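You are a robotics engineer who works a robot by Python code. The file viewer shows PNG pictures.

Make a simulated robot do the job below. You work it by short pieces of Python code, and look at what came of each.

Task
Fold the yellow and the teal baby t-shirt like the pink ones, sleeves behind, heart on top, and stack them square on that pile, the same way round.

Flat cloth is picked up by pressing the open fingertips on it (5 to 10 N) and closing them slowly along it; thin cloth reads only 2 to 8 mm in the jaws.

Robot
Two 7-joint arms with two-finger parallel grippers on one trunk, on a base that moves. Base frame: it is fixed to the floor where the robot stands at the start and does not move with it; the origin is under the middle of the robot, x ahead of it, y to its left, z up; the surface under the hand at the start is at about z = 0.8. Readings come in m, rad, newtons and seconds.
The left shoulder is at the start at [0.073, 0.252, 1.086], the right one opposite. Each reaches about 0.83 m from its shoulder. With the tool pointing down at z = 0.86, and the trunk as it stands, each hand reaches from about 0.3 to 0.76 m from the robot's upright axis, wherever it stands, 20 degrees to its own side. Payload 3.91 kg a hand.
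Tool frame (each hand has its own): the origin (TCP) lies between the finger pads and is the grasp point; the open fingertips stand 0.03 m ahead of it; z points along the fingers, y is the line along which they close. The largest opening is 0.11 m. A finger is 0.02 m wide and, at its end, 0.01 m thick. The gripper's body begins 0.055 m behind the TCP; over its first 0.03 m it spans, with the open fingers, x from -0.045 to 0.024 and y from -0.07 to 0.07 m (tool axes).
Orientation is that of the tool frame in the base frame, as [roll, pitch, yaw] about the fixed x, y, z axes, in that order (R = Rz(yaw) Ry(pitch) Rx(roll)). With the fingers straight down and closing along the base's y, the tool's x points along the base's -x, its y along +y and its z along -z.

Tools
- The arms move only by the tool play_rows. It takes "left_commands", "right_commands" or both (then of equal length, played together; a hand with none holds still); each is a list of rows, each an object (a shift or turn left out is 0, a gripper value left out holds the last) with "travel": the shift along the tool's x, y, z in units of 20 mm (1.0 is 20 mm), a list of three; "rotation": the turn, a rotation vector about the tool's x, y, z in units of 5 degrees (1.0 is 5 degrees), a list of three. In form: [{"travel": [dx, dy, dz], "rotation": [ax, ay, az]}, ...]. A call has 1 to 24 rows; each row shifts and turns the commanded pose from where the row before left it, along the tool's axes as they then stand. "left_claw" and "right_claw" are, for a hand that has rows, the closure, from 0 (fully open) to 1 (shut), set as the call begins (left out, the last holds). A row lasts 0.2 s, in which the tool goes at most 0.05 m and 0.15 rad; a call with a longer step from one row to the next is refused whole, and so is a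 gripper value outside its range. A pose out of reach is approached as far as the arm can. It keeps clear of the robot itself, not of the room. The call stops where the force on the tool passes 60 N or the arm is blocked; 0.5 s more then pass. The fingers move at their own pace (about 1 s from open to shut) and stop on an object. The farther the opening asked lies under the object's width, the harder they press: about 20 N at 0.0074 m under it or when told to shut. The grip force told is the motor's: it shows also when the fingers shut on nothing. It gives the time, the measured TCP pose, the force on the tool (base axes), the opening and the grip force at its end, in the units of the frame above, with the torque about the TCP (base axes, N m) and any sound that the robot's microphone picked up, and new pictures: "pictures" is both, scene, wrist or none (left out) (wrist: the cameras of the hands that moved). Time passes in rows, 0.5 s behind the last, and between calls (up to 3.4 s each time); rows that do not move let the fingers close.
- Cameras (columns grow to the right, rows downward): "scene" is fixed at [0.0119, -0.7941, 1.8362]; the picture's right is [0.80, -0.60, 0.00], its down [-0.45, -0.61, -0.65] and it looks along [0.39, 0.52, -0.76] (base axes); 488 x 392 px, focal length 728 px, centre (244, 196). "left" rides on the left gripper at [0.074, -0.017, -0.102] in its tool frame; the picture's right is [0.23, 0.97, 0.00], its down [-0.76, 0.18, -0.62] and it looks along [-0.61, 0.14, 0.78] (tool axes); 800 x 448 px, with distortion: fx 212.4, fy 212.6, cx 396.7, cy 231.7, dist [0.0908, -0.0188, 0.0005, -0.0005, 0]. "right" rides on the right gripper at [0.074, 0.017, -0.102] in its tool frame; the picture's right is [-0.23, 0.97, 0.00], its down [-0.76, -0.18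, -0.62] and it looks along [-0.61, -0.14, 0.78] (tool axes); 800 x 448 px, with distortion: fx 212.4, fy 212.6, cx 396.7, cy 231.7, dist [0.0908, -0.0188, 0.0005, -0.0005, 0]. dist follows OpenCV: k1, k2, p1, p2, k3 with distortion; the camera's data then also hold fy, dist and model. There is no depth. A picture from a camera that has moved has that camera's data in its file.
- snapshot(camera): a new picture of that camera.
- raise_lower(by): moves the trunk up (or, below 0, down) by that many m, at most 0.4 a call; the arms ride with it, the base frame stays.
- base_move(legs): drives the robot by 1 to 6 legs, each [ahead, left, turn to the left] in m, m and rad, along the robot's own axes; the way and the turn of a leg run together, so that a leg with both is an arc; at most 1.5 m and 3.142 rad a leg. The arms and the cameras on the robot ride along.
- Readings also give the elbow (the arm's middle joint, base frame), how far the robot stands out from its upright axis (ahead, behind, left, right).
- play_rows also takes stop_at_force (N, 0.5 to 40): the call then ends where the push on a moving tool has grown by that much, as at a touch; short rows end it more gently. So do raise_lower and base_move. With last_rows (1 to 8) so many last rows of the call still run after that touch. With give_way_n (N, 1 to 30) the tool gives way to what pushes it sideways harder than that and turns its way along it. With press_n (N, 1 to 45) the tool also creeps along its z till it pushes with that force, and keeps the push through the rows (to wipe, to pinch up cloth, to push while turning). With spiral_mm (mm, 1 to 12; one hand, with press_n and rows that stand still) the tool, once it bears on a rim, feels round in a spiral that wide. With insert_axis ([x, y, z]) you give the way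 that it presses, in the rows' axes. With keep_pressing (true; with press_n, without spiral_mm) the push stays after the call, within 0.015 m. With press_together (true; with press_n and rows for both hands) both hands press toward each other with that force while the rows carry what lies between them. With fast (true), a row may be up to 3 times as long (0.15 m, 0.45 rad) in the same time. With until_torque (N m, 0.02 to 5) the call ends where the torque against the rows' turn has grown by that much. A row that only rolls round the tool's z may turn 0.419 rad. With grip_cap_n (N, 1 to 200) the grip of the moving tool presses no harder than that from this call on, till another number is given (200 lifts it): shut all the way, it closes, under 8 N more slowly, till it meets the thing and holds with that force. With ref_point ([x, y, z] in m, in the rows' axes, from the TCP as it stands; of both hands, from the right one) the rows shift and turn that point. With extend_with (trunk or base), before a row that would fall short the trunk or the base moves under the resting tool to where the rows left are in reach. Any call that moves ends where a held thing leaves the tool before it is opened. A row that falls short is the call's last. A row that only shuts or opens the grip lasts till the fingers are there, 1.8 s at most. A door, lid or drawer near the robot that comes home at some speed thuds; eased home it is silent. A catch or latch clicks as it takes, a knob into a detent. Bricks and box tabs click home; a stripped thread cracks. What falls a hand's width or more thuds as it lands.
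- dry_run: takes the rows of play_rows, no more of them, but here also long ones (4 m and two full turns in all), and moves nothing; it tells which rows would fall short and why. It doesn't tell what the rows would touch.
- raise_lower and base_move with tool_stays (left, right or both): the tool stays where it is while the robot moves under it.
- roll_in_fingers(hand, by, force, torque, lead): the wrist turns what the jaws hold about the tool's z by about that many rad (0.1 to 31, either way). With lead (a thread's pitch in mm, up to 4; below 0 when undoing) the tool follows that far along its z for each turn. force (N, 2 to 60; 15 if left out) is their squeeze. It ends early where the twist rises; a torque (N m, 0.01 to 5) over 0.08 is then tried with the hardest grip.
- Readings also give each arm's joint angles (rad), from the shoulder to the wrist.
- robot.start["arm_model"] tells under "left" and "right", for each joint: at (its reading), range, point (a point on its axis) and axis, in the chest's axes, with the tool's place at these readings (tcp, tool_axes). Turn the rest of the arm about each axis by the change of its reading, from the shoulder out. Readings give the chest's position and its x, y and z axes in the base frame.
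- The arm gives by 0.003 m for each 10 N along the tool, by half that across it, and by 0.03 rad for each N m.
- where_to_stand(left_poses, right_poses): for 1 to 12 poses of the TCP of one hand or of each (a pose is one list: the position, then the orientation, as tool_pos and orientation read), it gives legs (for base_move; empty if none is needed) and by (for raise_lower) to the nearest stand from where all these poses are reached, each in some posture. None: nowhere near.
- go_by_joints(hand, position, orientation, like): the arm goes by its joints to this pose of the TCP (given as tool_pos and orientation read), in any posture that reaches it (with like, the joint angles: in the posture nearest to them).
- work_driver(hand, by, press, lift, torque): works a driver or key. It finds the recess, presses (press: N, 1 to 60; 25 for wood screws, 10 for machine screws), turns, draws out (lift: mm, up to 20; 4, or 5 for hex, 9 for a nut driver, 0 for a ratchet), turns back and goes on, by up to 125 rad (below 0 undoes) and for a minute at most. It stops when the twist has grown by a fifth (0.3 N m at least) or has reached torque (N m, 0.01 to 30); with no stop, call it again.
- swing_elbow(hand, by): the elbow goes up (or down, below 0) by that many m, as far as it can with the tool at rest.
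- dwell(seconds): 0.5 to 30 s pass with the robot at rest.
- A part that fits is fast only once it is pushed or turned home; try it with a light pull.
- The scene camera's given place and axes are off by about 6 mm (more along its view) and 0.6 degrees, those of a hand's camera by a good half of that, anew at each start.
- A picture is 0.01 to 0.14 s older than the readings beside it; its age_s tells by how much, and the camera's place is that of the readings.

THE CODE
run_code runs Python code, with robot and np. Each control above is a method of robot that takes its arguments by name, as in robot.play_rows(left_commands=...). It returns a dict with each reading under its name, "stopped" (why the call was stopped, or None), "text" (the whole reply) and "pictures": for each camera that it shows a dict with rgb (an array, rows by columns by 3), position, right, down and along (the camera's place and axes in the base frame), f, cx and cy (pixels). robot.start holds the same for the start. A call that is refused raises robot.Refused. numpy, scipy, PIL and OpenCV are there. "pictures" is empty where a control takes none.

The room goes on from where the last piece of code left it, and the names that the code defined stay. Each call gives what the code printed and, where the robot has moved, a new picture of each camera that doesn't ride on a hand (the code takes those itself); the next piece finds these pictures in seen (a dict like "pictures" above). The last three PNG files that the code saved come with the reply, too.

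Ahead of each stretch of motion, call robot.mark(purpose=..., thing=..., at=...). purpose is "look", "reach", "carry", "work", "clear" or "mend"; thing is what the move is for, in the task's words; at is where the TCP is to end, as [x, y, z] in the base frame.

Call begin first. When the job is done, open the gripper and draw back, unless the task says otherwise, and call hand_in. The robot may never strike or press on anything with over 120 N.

Request:
begin()

```text
The code runs in /workdir/runs/start0.
time: 0.0
left_tool_pos: [0.4299, -0.0613, 1.1314]
left_orientation: [3.136, -0.002, -3.138]
left_contact_force: [0.0, 0.0, 0.0]
left_moment: [0.0, 0.0, 0.0]
left_width: 0.11
left_grasp_force: 0.1
left_joint angles: [2.602, 0.024, -1.457, 1.389, 2.044, -1.773, 1.443]
left_elbow: [0.3651, 0.23, 1.2481]
right_tool_pos: [0.3958, -0.4493, 1.0413]
right_orientation: [3.142, 0.005, 3.136]
right_contact_force: [0.0, 0.0, 0.0]
right_moment: [0.0, 0.0, 0.0]
right_width: 0.11
right_grasp_force: 0.1
right_joint angles: [0.466, 1.901, 0.295, 1.97, 1.957, -1.63, 0.478]
right_elbow: [0.1101, -0.5641, 1.2]
trunk travel left (down, up): [-0.35, 0.164]
robot x, y, heading: [-0.0031, 0.0, -0.001]
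stands out: [0.47, 0.31, 0.31, 0.64]
chest position: [0.0559, -0.0001, 1.0965]
chest axes: [[0.8597, 0.0, -0.5108], [0.0, 1.0, 0.0], [0.5108, 0.0, 0.8597]]
at 0 s; pictures: scene
```

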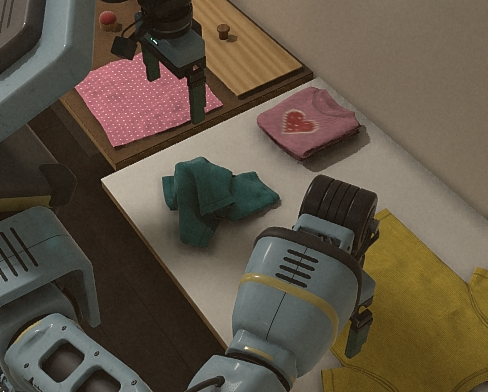

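```python
from PIL import Image
import cv2
print(robot.start.keys())
print(robot.start['text'] if 'text' in robot.start else '')
P={}
for c in ['scene','left','right']:
    r=robot.snapshot(camera=c)
    p=r['pictures'][c]
    P[c]=p
    print(c,{k:v for k,v in p.items() if k!='rgb'})
    im=Image.fromarray(p['rgb'])
    s=3 if c=='scene' else 2
    im.resize((im.width*s,im.height*s),Image.LANCZOS).save(f'{c}.png')
print(robot.start['arm_model'])
```

```text
dict_keys(['stopped', 'text', 'time', 'left_tool_pos', 'left_orientation', 'left_contact_force', 'left_moment', 'left_width', 'left_grasp_force', 'left_joint angles', 'left_elbow', 'right_tool_pos', 'right_orientation', 'right_contact_force', 'right_moment', 'right_width', 'right_grasp_force', 'right_joint angles', 'right_elbow', 'trunk travel left (down, up)', 'robot x, y, heading', 'stands out', 'chest position', 'chest axes', 'pictures', 'arm_model'])
time: 0.0
left_tool_pos: [0.4299, -0.0613, 1.1314]
left_orientation: [3.136, -0.002, -3.138]
left_contact_force: [0.0, 0.0, 0.0]
left_moment: [0.0, 0.0, 0.0]
left_width: 0.11
left_grasp_force: 0.1
left_joint angles: [2.602, 0.024, -1.457, 1.389, 2.044, -1.773, 1.443]
left_elbow: [0.3651, 0.23, 1.2481]
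right_tool_pos: [0.3958, -0.4493, 1.0413]
right_orientation: [3.142, 0.005, 3.136]
right_contact_force: [0.0, 0.0, 0.0]
right_moment: [0.0, 0.0, 0.0]
right_width: 0.11
right_grasp_force: 0.1
right_joint angles: [0.466, 1.901, 0.295, 1.97, 1.957, -1.63, 0.478]
right_elbow: [0.1101, -0.5641, 1.2]
trunk travel left (down, up): [-0.35, 0.164]
robot x, y, heading: [-0.0031, 0.0, -0.001]
stands out: [0.47, 0.31, 0.31, 0.64]
chest position: [0.0559, -0.0001, 1.0965]
chest axes: [[0.8597, 0.0, -0.5108], [0.0, 1.0, 0.0], [0.5108, 0.0, 0.8597]]
scene {'position': array([ 0.0119, -0.7941,  1.8362]), 'right': array([ 0.8006, -0.5992,  0.    ]), 'down': array([-0.4532, -0.6056, -0.6541]), 'along': array([ 0.3919,  0.5237, -0.7564]), 'f': 727.9, 'cx': 244.0, 'cy': 196.0, 'age_s': 0.032}
left {'position': array([ 0.356 , -0.0795,  1.2334]), 'right': array([-0.2315,  0.9728,  0.0068]), 'down': array([0.7612, 0.1768, 0.6238]), 'along': array([ 0.6057,  0.1496, -0.7815]), 'f': 212.4, 'cx': 396.7, 'cy': 231.7, 'fy': 212.6, 'dist': array([ 0.0908, -0.0188,  0.0005, -0.0005,  0.    ]), 'model': 'radial', 'age_s': 0.036}
right {'position': array([ 0.3209, -0.432 ,  1.1425]), 'right': array([0.2305, 0.973 , 0.0026]), 'down': array([ 0.7574, -0.181 ,  0.6274]), 'along': array([ 0.6111, -0.1427, -0.7787]), 'f': 212.4, 'cx': 396.7, 'cy': 231.7, 'fy': 212.6, 'dist': array([ 0.0908, -0.0188,  0.0005, -0.0005,  0.    ]), 'model': 'radial', 'age_s': 0.036}
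{'left': {'at': [2.60229, 0.02443, -1.45665, 1.38893, 2.04448, -1.77343, 1.44391], 'range': [[-1.15192, 2.96706], [-0.40143, 2.56563], [-2.56563, 2.56563], [0.03491, 2.51327], [-2.86234, 2.86234], [-2.00713, 2.00713], [-3.00197, 3.00197]], 'point': [[0.02, 0.182, 0.0], [0.02, 0.252, 0.0], [0.0713, 0.2544, 0.0856], [0.1883, 0.2303, 0.2878], [0.2048, 0.1409, 0.3356], [0.2067, -0.0623, 0.3843], [0.2347, -0.062, 0.337]], 'axis': [[0.0, -1.0, 0.0], [-0.858, 0.0, 0.5136], [-0.5134, -0.0244, -0.8578], [0.8539, -0.1139, -0.5079], [-0.009, 0.9724, -0.2331], [-0.8526, -0.1293, -0.5064], [-0.51, -0.0055, 0.8601]], 'slides': [False, False, False, False, False, False, False], 'tcp': [0.3036, -0.0612, 0.2209], 'tool_axes': [[-0.8601, -0.0029, -0.5101], [-0.0053, 1.0, 0.0033], [0.51, 0.0055, -0.8601]]}, 'right': {'at': [0.46635, 1.90066, 0.29409, 1.97065, 1.95704, -1.63049, 0.47787], 'range': [[-1.15192, 2.96706], [-0.40143, 2.56563], [-2.56563, 2.56563], [0.03491, 2.51327], [-2.86234, 2.86234], [-2.00713, 2.00713], [-3.00197, 3.00197]], 'point': [[0.02, -0.182, 0.0], [0.02, -0.252, 0.0], [0.0055, -0.3465, 0.0289], [-0.0065, -0.564, 0.1166], [0.0698, -0.5444, 0.1825], [0.2224, -0.4494, 0.2889], [0.2508, -0.4494, 0.2418]], 'axis': [[0.0, -1.0, 0.0], [-0.8932, 0.0, -0.4497], [-0.1457, -0.9461, 0.2894], [-0.666, 0.3101, 0.6784], [0.7305, 0.4548, 0.5093], [0.3904, -0.8902, 0.2349], [0.5156, 0.0, -0.8568]], 'slides': [False, False, False, False, False, False, False], 'tcp': [0.3204, -0.4493, 0.1261], 'tool_axes': [[-0.8568, 0.0048, -0.5156], [0.0041, 1.0, 0.0025], [0.5156, 0.0, -0.8568]]}}
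at 0 s; pictures: scene.png, left.png, right.png
```

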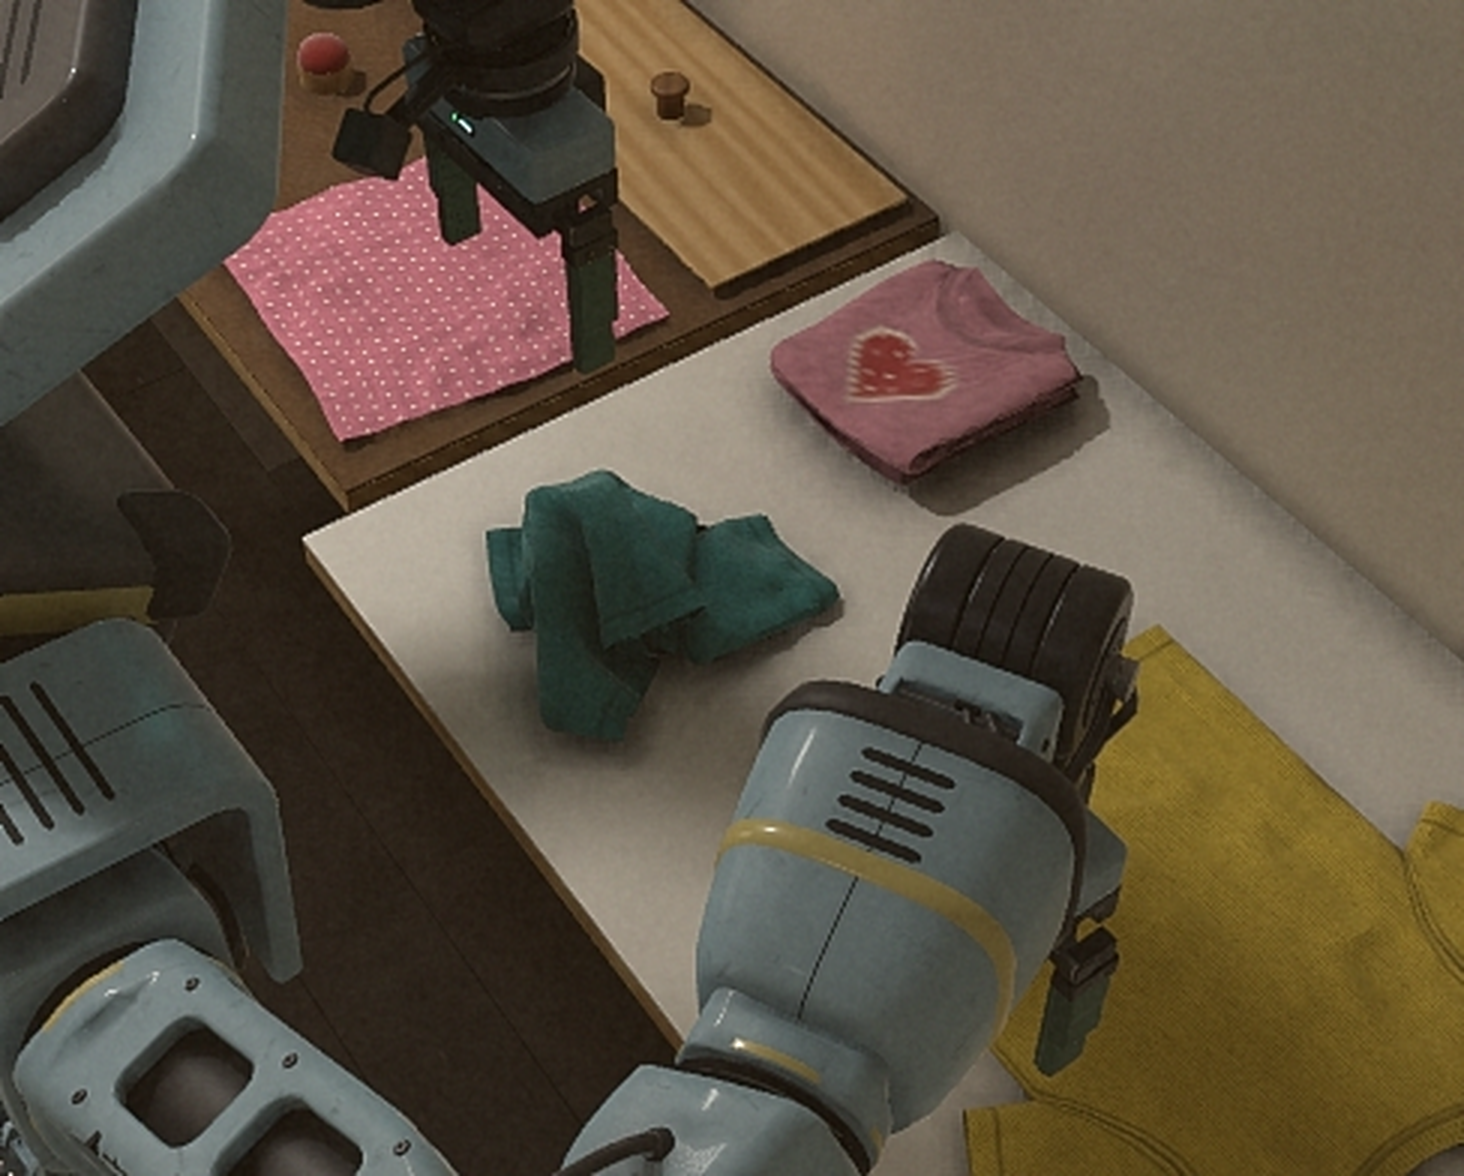

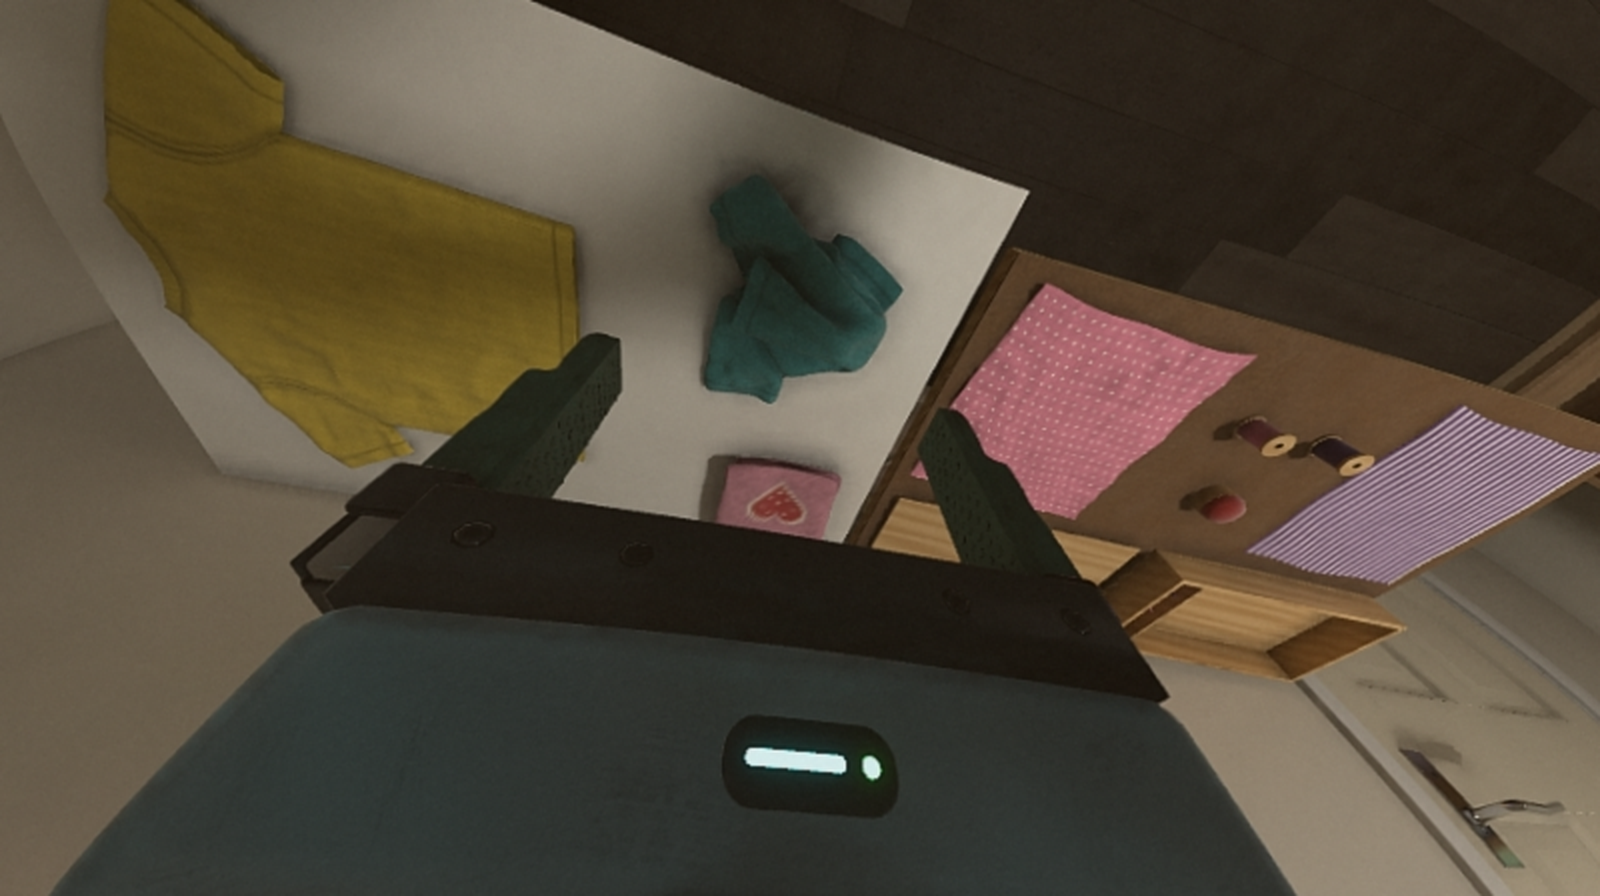

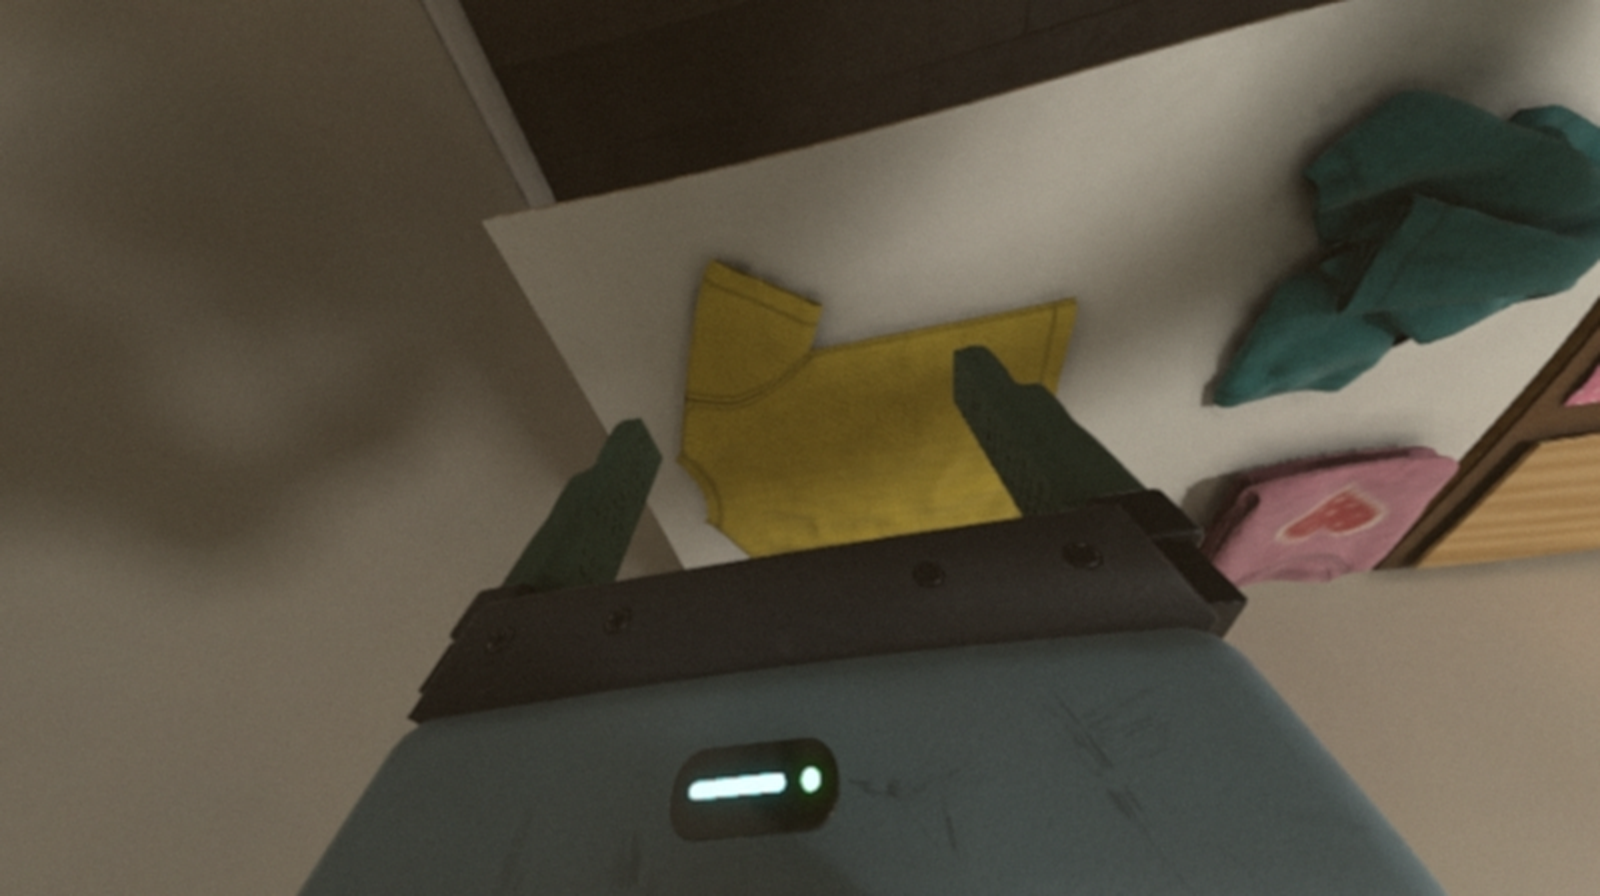

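```python
from scipy.spatial.transform import Rotation as Rot
from PIL import ImageDraw
def camK(p):
    K=np.array([[p['f'],0,p['cx']],[0,p.get('fy',p['f']),p['cy']],[0,0,1.]])
    D=np.array(p.get('dist',np.zeros(5)),float)
    return K,D
def camR(p):
    return np.array([p['right'],p['down'],p['along']],float)
def proj(p,X):
    X=np.asarray(X,float); sh=X.shape[:-1]
    Xc=(X.reshape(-1,3)-p['position'])@camR(p).T
    K,D=camK(p)
    z=np.maximum(Xc[:,2],1e-6)
    x=Xc[:,0]/z;y=Xc[:,1]/z
    r2=x*x+y*y
    k=1+D[0]*r2+D[1]*r2*r2+D[4]*r2**3
    xd=x*k+2*D[2]*x*y+D[3]*(r2+2*x*x); yd=y*k+D[2]*(r2+2*y*y)+2*D[3]*x*y
    u=K[0,0]*xd+K[0,2]; v=K[1,1]*yd+K[1,2]
    bad=(Xc[:,2]<1e-3)|((r2>4.8)&(D[0]!=0))
    u[bad]=-1e4;v[bad]=-1e4
    return np.stack([u,v],-1).reshape(sh+(2,))
def ray(p,u,v):
    K,D=camK(p)
    q=cv2.undistortPointsIter(np.array([[[u,v]]],float),K,D,None,None,(3,100,1e-9))[0,0]
    d=camR(p).T@np.array([q[0],q[1],1.])
    return d/np.linalg.norm(d)
def unp(p,u,v,z=0.8):
    d=ray(p,u,v); t=(z-p['position'][2])/d[2]
    return p['position']+t*d
def tri(obs):
    A=np.zeros((3,3));b=np.zeros(3)
    for p,u,v in obs:
        d=ray(p,u,v);M=np.eye(3)-np.outer(d,d);A+=M;b+=M@p['position']
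    X=np.linalg.solve(A,b)
    return X,[float(np.linalg.norm(np.cross(X-p['position'],ray(p,u,v)))) for p,u,v in obs]
def top(p,z=0.8,xr=(0.2,0.95),yr=(-0.85,0.3),res=0.001,grid=0.05,gain=1.3):
    xs=np.arange(xr[1],xr[0],-res); ys=np.arange(yr[1],yr[0],-res)
    X,Y=np.meshgrid(xs,ys,indexing='ij')
    uv=proj(p,np.stack([X,Y,np.full_like(X,z)],-1)).astype(np.float32)
    im=cv2.remap(p['rgb'],uv[...,0],uv[...,1],cv2.INTER_CUBIC)
    im=np.clip(im.astype(float)*gain,0,255).astype(np.uint8)
    im=Image.fromarray(im)
    if grid:
        d=ImageDraw.Draw(im,'RGBA')
        for x in np.arange(np.ceil(xr[0]/grid-1e-6)*grid,xr[1]+1e-6,grid):
            r=(xr[1]-x)/res; d.line([(0,r),(im.width,r)],fill=(255,255,255,60)); d.text((2,r-10),f'{x:.2f}',fill=(255,255,0,255))
        for y in np.arange(np.ceil(yr[0]/grid-1e-6)*grid,yr[1]+1e-6,grid):
            c=(yr[1]-y)/res; d.line([(c,0),(c,im.height)],fill=(255,255,255,60)); d.text((c+2,2),f'{y:.2f}',fill=(0,255,255,255))
    return im
for c in P: top(P[c]).save(f'top_{c}.png')
# table corner
print(tri([(P['scene'],304/3,540/3),(P['left'],1029/2,191/2)]))
print(tri([(P['right'],1075/2,298/2),(P['left'],574/2,226/2)]))
print(tri([(P['right'],821/2,304/2),(P['left'],282/2,82/2),(P['scene'],965/3,1110/3)]))
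```

```text
(array([0.36272738, 0.14091353, 0.77523642]), [0.0008920057693260485, 0.00089200576932607])
(array([ 0.48028897, -0.24647786,  0.79746669]), [0.0024690456000596127, 0.0024690456000595207])
(array([ 0.43620415, -0.43554035,  0.79566484]), [0.0031329361184683387, 0.00043411617587647453, 0.0035188688263982433])
at 0 s; pictures: top_scene.png, top_left.png, top_right.png
```

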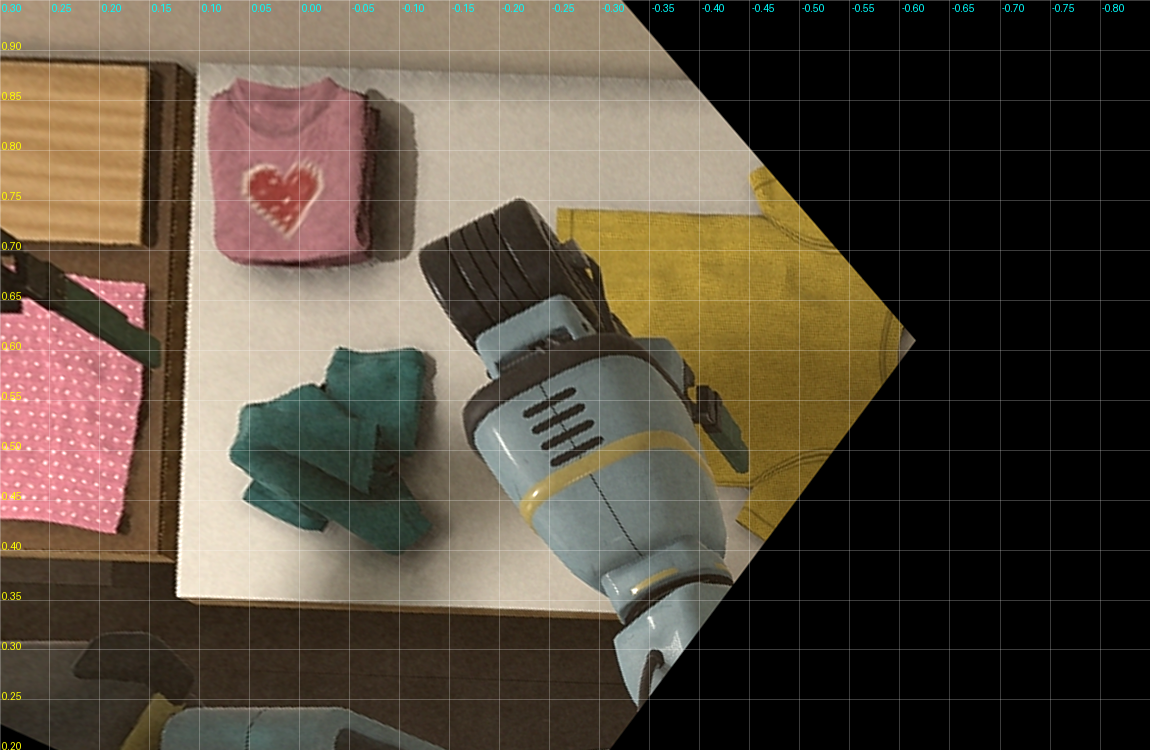

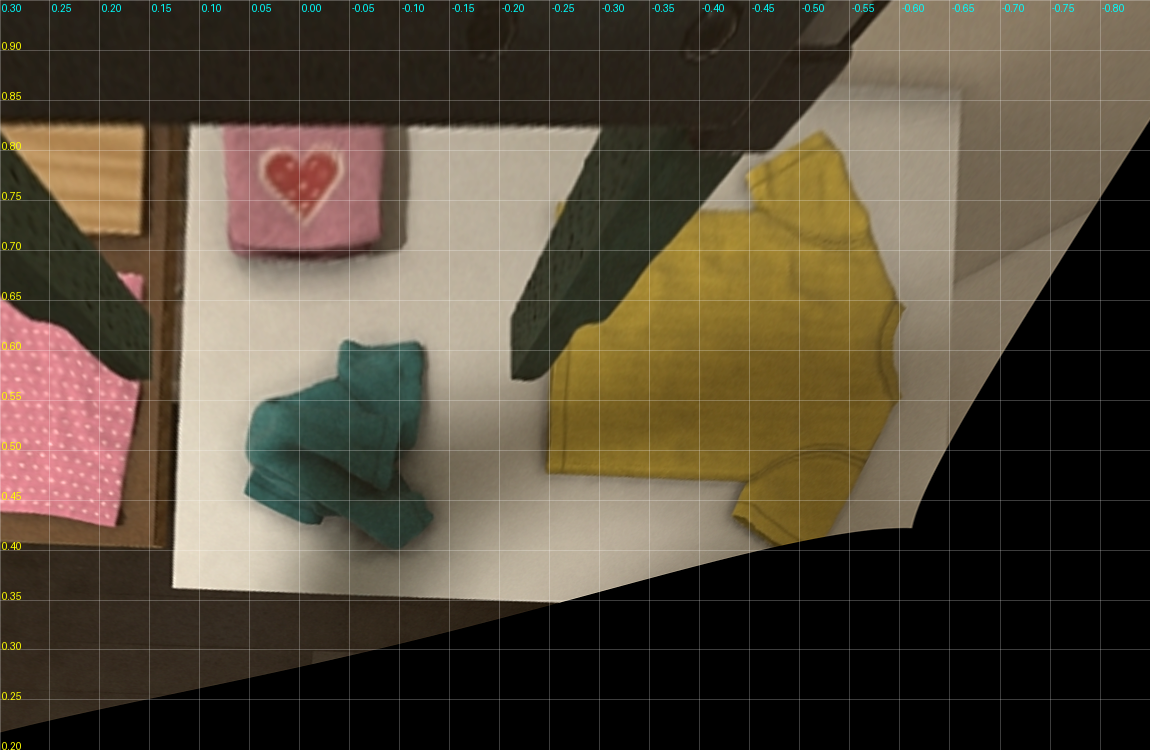

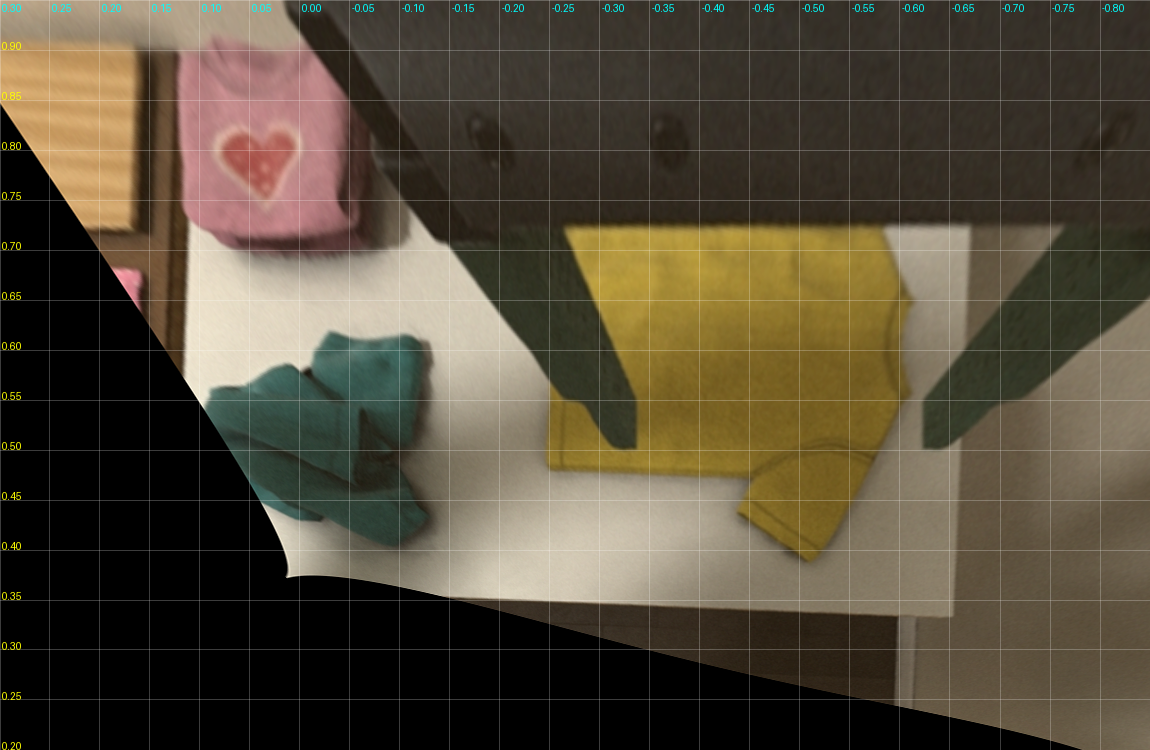

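```python
import time
def snap(c,n=3):
    ps=[robot.snapshot(camera=c)['pictures'][c] for _ in range(n)]
    p=dict(ps[-1]); p['rgb']=np.mean([q['rgb'].astype(float) for q in ps],0).round().astype(np.uint8)
    return p
t=time.time()
P0={c:snap(c,4) for c in ['scene','left','right']}
print(time.time()-t)
def crop(p,box,s=6,gain=1.4,name=None):
    a=np.clip(p['rgb'].astype(float)*gain,0,255).astype(np.uint8)
    im=Image.fromarray(a).crop(box); im=im.resize((im.width*s,im.height*s),Image.BICUBIC)
    if name: im.save(name)
    return im
crop(P0['scene'],(240,70,380,180),9,name='a.png')
crop(P0['scene'],(150,140,300,260),8,gain=2,name='b.png')
crop(P0['right'],(580,30,800,310),4,gain=1.6,name='c.png')
print('baseboard',unp(P0['right'],460/2,0,0),unp(P0['right'],555/2,198/2,0))
print('wall corner',unp(P0['left'],0,360/2,0),unp(P0['left'],115/2,322/2,0))
print('heart tip',tri([(P0['scene'],849/3,398/3),(P0['left'],783/2,482/2),(P0['right'],1354/2,487/2)]))
```

```text
4.029759645462036
baseboard [ 0.06962812 -0.96802059  0.        ] [ 0.35820104 -0.98157746  0.        ]
wall corner [ 1.45287784 -2.10648951  0.        ] [ 1.2503717  -1.72106953  0.        ]
heart tip (array([ 0.69655079, -0.01137889,  0.83501464]), [0.005040990427335553, 0.002381715302334409, 0.005165324737737988])
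at 0 s; pictures: a.png, b.png, c.png
```

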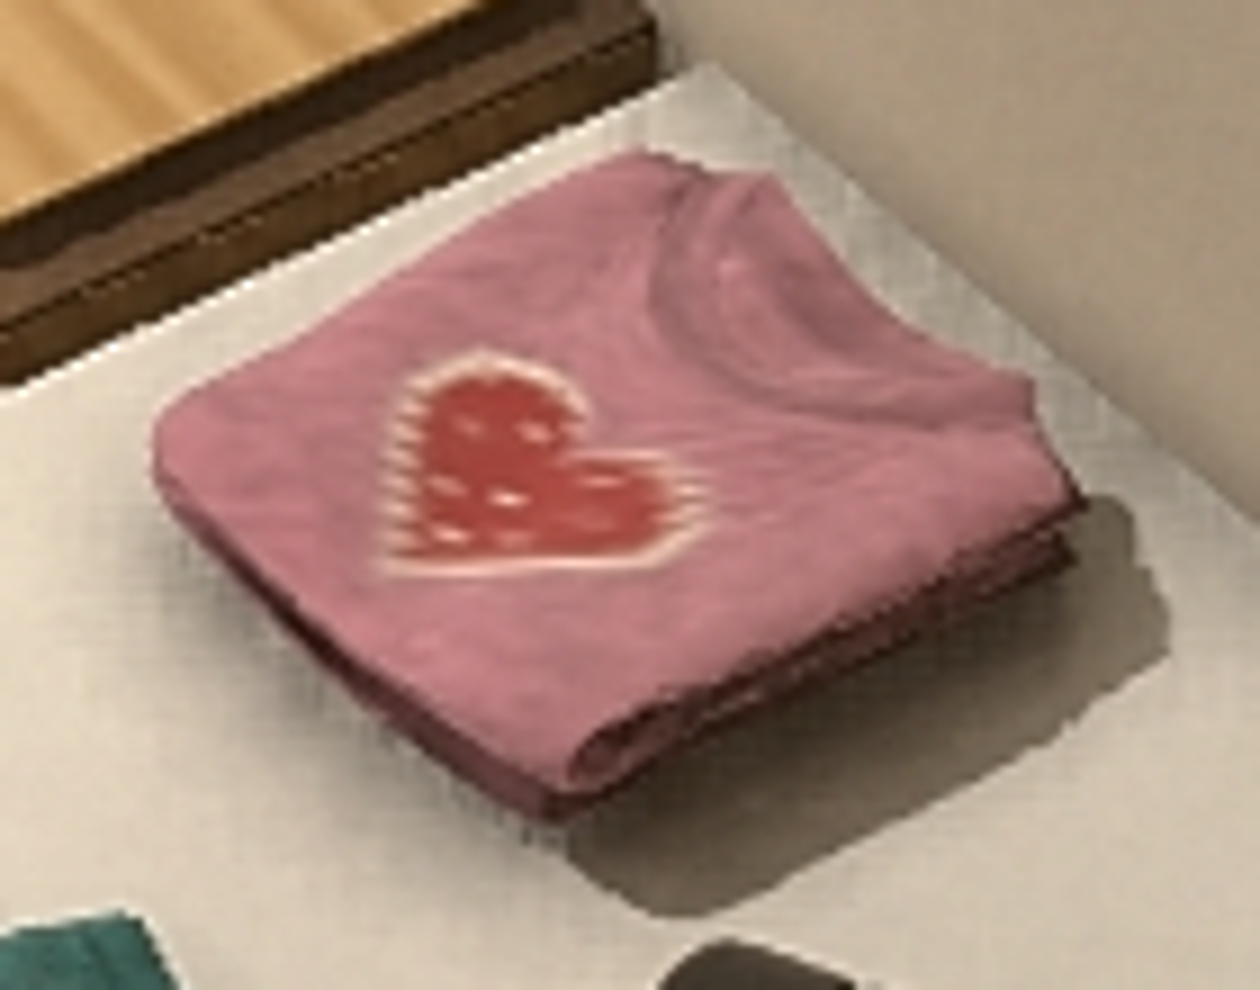

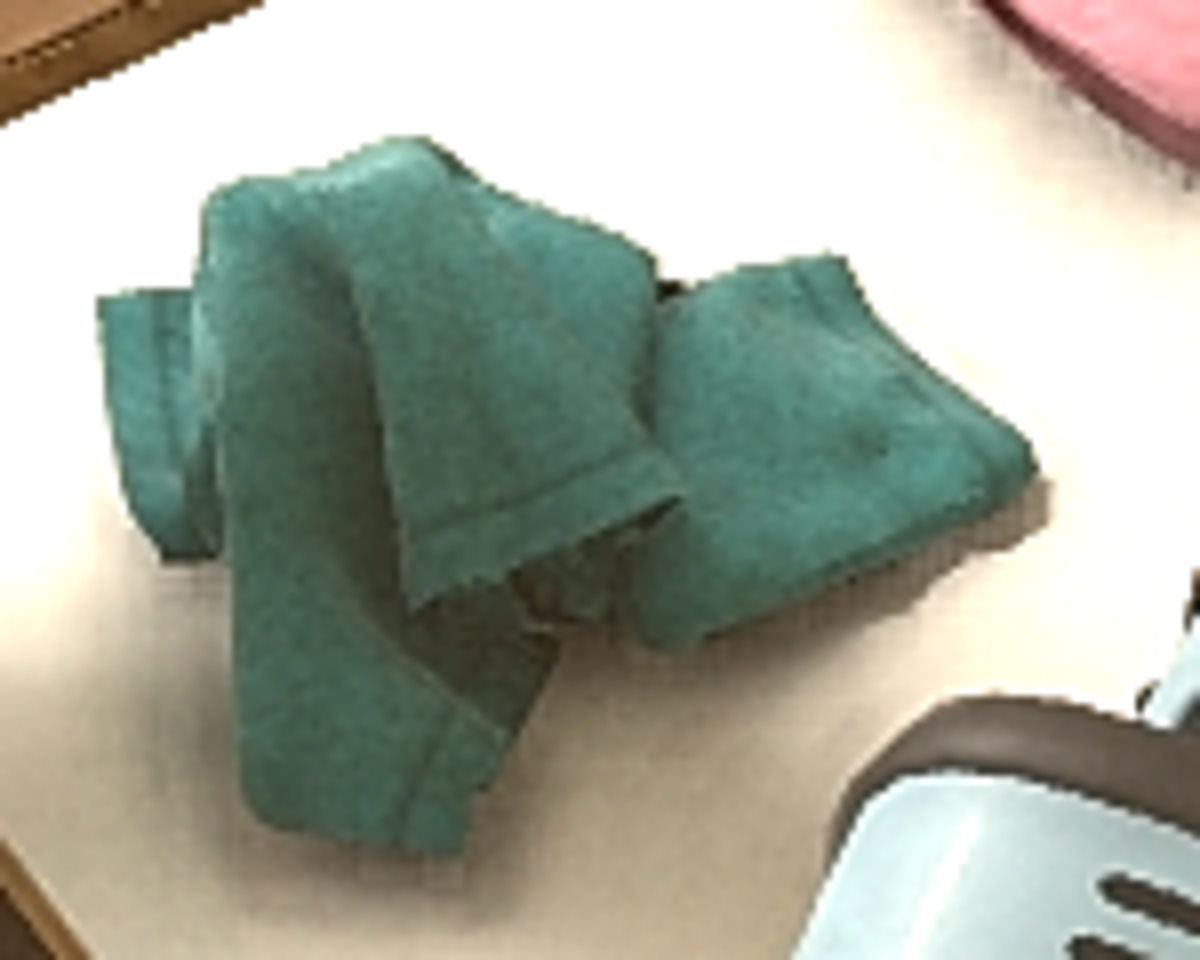

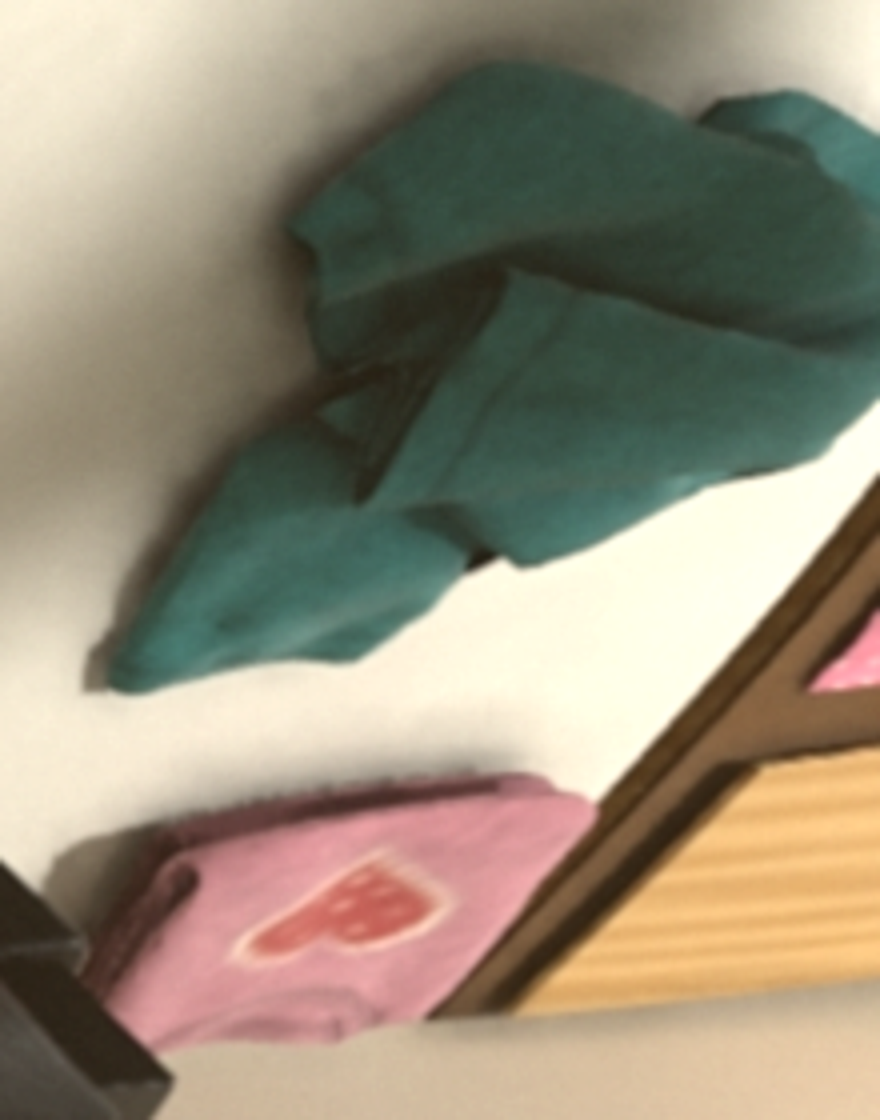

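```python
from scipy.spatial.transform import Slerp
S={'r':robot.start}
def upd(r):
    S['r']=r; return r
def pose(h,r=None):
    r=r or S['r']
    return np.array(r[h+'_tool_pos'],float),Rot.from_euler('xyz',r[h+'_orientation'])
def ori(xdeg,lean=(0,0)):
    """tool down, tool x (camera side) heading xdeg; lean=(deg, heading): the hand's body leans toward heading"""
    a=np.radians(xdeg); x=np.array([np.cos(a),np.sin(a),0]); z=np.array([0,0,-1.]); y=np.cross(z,x)
    R=Rot.from_matrix(np.stack([x,y,z],1))
    if lean[0]:
        b=np.radians(lean[1]); ax=np.cross([0,0,1.],[np.cos(b),np.sin(b),0])
        R=Rot.from_rotvec(ax*np.radians(lean[0]))*R
    return R
def pl(p,R): return [float(v) for v in p]+[float(v) for v in R.as_euler('xyz')]
def rows_from(p,R,seq):
    rows=[]
    for q,Q in seq:
        rows.append({'travel':(R.inv().apply(np.array(q)-p)/0.02).tolist(),'rotation':(np.degrees((R.inv()*Q).as_rotvec())/5).tolist()})
        p,R=np.array(q),Q
    return rows
def brief(r):
    print('t',r['time'],'stopped',r['stopped'],'base',r.get('robot x, y, heading'),'out',r.get('stands out'))
    for h in ['left','right']:
        print(h,np.round(r[h+'_tool_pos'],4),np.round(r[h+'_orientation'],3),'F',r[h+'_contact_force'],'w',r[h+'_width'],'g',r[h+'_grasp_force'],'elb',r[h+'_elbow'],'q',r[h+'_joint angles'])
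L=[pl([0.48,-0.265,0.83],ori(90)),pl([0.73,-0.27,0.83],ori(90)),pl([0.6,-0.265,0.9],ori(90))]
Rr=[pl([0.41,-0.50,0.83],ori(-90)),pl([0.80,-0.52,0.83],ori(-90)),pl([0.6,-0.5,0.95],ori(-90))]
r=robot.where_to_stand(left_poses=L,right_poses=Rr); print(r['text'] if isinstance(r,dict) else r)
r=robot.where_to_stand(left_poses=L[:1],right_poses=Rr[:1]); print(r['text'] if isinstance(r,dict) else r)
r=robot.where_to_stand(left_poses=[pl([0.83,0.06,0.87],ori(90))],right_poses=[pl([0.83,-0.07,0.87],ori(-90))]); print(r['text'] if isinstance(r,dict) else r)
p,R=pose('right'); q,Q=pose('left')
r=robot.dry_run(right_commands=rows_from(p,R,[([0.41,-0.5,0.83],ori(-90)),([0.6,-0.5,0.83],ori(-90)),([0.7,-0.4,0.83],ori(-90)),([0.8,-0.25,0.83],ori(-90))]))
print(r.keys());print(r['text'])
top(P0['scene'],z=0.835,xr=(0.6,0.9),yr=(-0.15,0.15),res=0.0004).save('a.png')
top(P0['left'],z=0.835,xr=(0.6,0.9),yr=(-0.15,0.15),res=0.0004).save('b.png')
top(P0['right'],z=0.835,xr=(0.6,0.9),yr=(-0.15,0.15),res=0.0004).save('c.png')
```

```text
legs: [[0.3, -0.6, 0.0], [0.0, 0.0, 0.262]]
by: 0.1
legs: [[0.075, -0.15, 0.0]]
by: 0.0
legs: [[0.3, 0.0, 0.0]]
by: 0.0
dict_keys(['stopped', 'text', 'right hand would fall short', 'pictures'])
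right hand would fall short: row 3, 4 (row 3: joint 1, 2 at its end (1 is at the shoulder); short by 0.038 m and 0.0 rad; no clear posture reaches the last pose from here; it does with the base 0.2 m ahead and 0.0 to the left; with extend_with the robot looks for a place from which the rows are in reach)
at 0 s; pictures: scene, a.png, b.png, c.png
```

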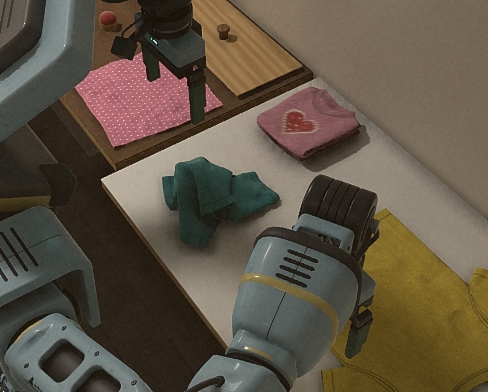

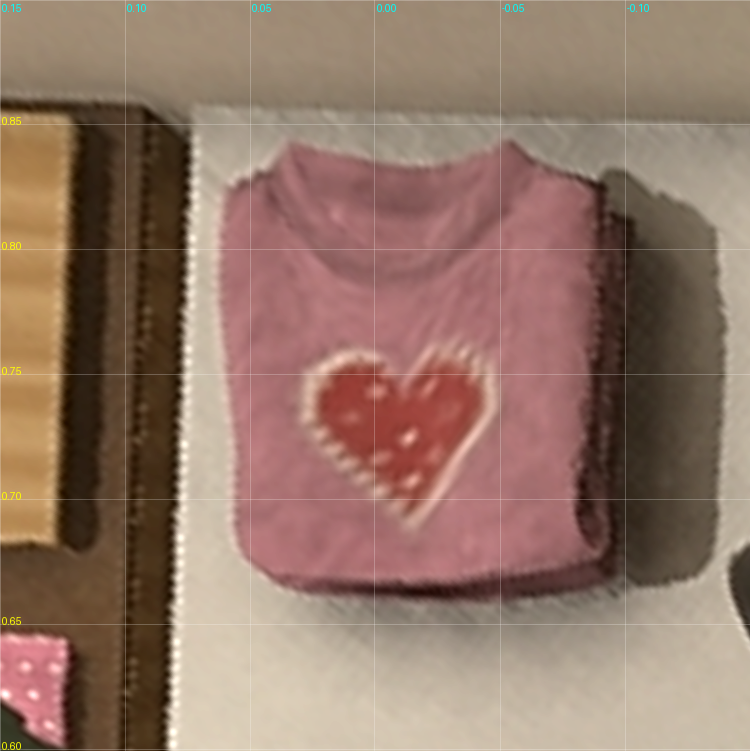

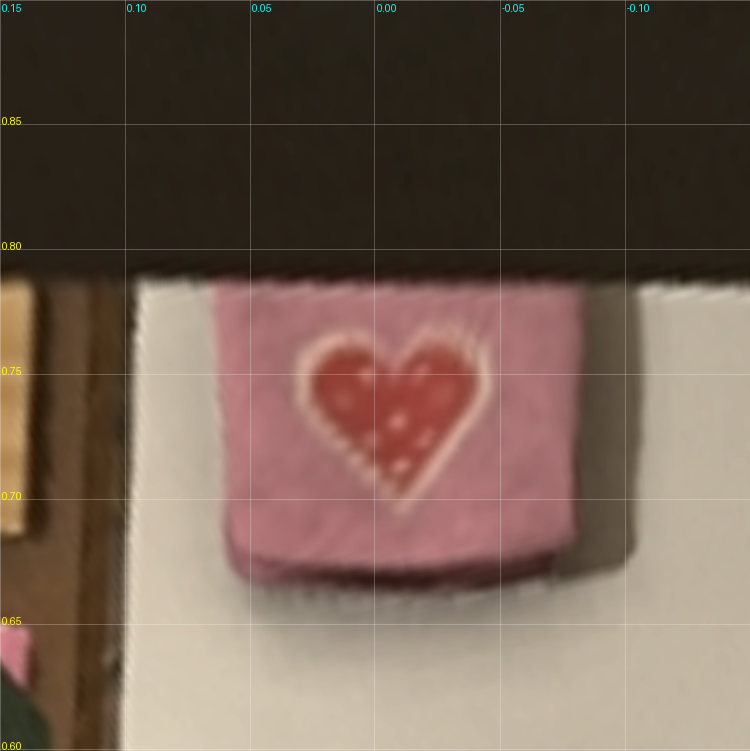

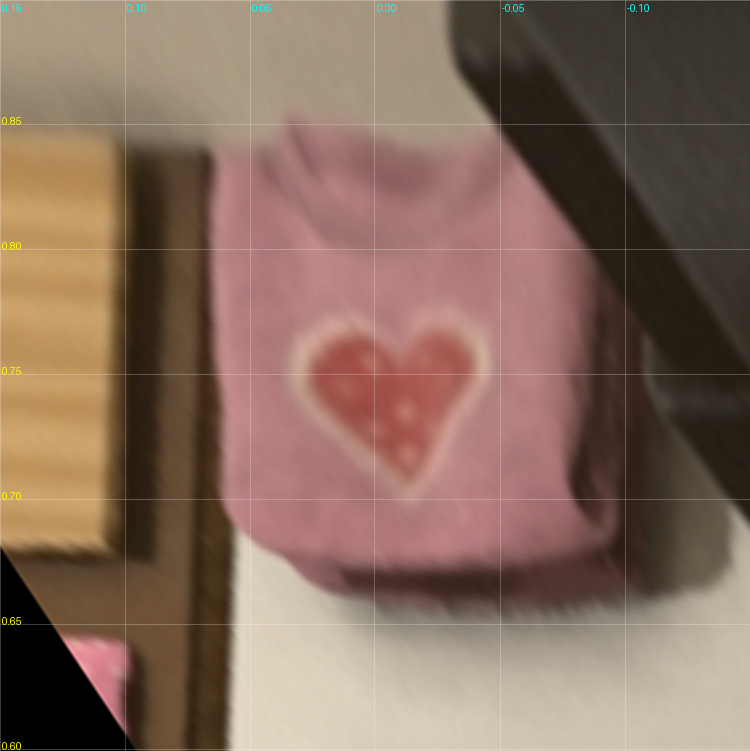

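```python
AM=robot.start['arm_model']
def fk_chest(h,q):
    m=AM[h]; R=np.eye(3); t=np.zeros(3); pts=[];axs=[]
    for i in range(7):
        a=np.array(m['axis'][i]); a=a/np.linalg.norm(a); p=np.array(m['point'][i])
        pts.append(R@p+t); axs.append(R@a)
        Ri=cv2.Rodrigues(a*(q[i]-m['at'][i]))[0]
        t=R@(p-Ri@p)+t; R=R@Ri
    return R@np.array(m['tcp'])+t, R@np.array(m['tool_axes']).T, np.array(pts), np.array(axs)
def chest(r=None):
    r=r or S['r']; return np.array(r['chest position']),np.array(r['chest axes']).T
def fk(h,q,ch=None):
    c,C=ch or chest(); p,R,pts,ax=fk_chest(h,q)
    return c+C@p, C@R, pts@C.T+c, ax@C.T
for h in ['left','right']:
    p,R,pts,ax=fk(h,S['r'][h+'_joint angles']); print(h,p.round(4),Rot.from_matrix(R).as_euler('xyz').round(3)); print(pts.round(3))
def ik(h,p,R,q0,ch=None,it=60,marg=0.05):
    q=np.array(q0,float); rg=np.array(AM[h]['range']); lo=rg[:,0]+marg; hi=rg[:,1]-marg
    Rm=R.as_matrix()
    for k in range(it):
        pp,RR,pts,ax=fk(h,q,ch)
        e=np.r_[np.array(p)-pp,0.3*cv2.Rodrigues(Rm@RR.T)[0].ravel()]
        if np.linalg.norm(e)<2e-4: break
        J=np.vstack([np.cross(ax,pp-pts).T,0.3*ax.T])
        w=np.ones(7)
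        for _ in range(2):
            Jw=J*w; dq=w*(Jw.T@np.linalg.solve(Jw@Jw.T+4e-4*np.eye(6),e))
            w[((q<=lo+1e-6)&(dq<0))|((q>=hi-1e-6)&(dq>0))]=0
        n=np.abs(dq).max(); 
        if n>0.3: dq*=0.3/n
        q=np.clip(q+dq,lo,hi)
    return q,np.linalg.norm(e),pts
def chest_at(bx,by,th,dz=0):
    c0,C0=chest(robot.start); c0=c0-np.array([-0.0031,0,0]); Rz=Rot.from_euler('z',th).as_matrix()
    return Rz@c0+np.array([bx,by,dz]),Rz@C0
crop(P0['scene'],(0,0,200,392),3,gain=2.5,name='a.png')
crop(P0['left'],(250,0,800,230),3,gain=3,name='b.png')
crop(P0['right'],(150,0,750,150),2,gain=3,name='c.png')
for z in [0.0,0.2,0.4,0.6,0.8,1.0]: print(z,unp(P0['scene'],76,178,z).round(3),unp(P0['scene'],50,165,z).round(3))
```

```text
left [ 0.4298 -0.0615  1.1311] [ 3.136e+00 -1.000e-03 -3.140e+00]
[[ 0.073  0.182  1.086]
 [ 0.073  0.252  1.086]
 [ 0.161  0.254  1.134]
 [ 0.365  0.23   1.248]
 [ 0.403  0.141  1.28 ]
 [ 0.43  -0.063  1.321]
 [ 0.43  -0.062  1.266]]
right [ 0.396  -0.4494  1.0416] [3.142 0.007 3.136]
[[ 0.073 -0.182  1.086]
 [ 0.073 -0.252  1.086]
 [ 0.075 -0.347  1.119]
 [ 0.11  -0.564  1.2  ]
 [ 0.209 -0.544  1.218]
 [ 0.395 -0.45   1.232]
 [ 0.395 -0.45   1.177]]
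0.0 [0.553 0.885 0.   ] [0.51  0.993 0.   ]
0.2 [0.494 0.702 0.2  ] [0.456 0.799 0.2  ]
0.4 [0.436 0.519 0.4  ] [0.402 0.604 0.4  ]
0.6 [0.377 0.336 0.6  ] [0.348 0.409 0.6  ]
0.8 [0.318 0.154 0.8  ] [0.293 0.215 0.8  ]
1.0 [ 0.259 -0.029  1.   ] [0.239 0.02  1.   ]
at 0 s; pictures: a.png, b.png, c.png
```

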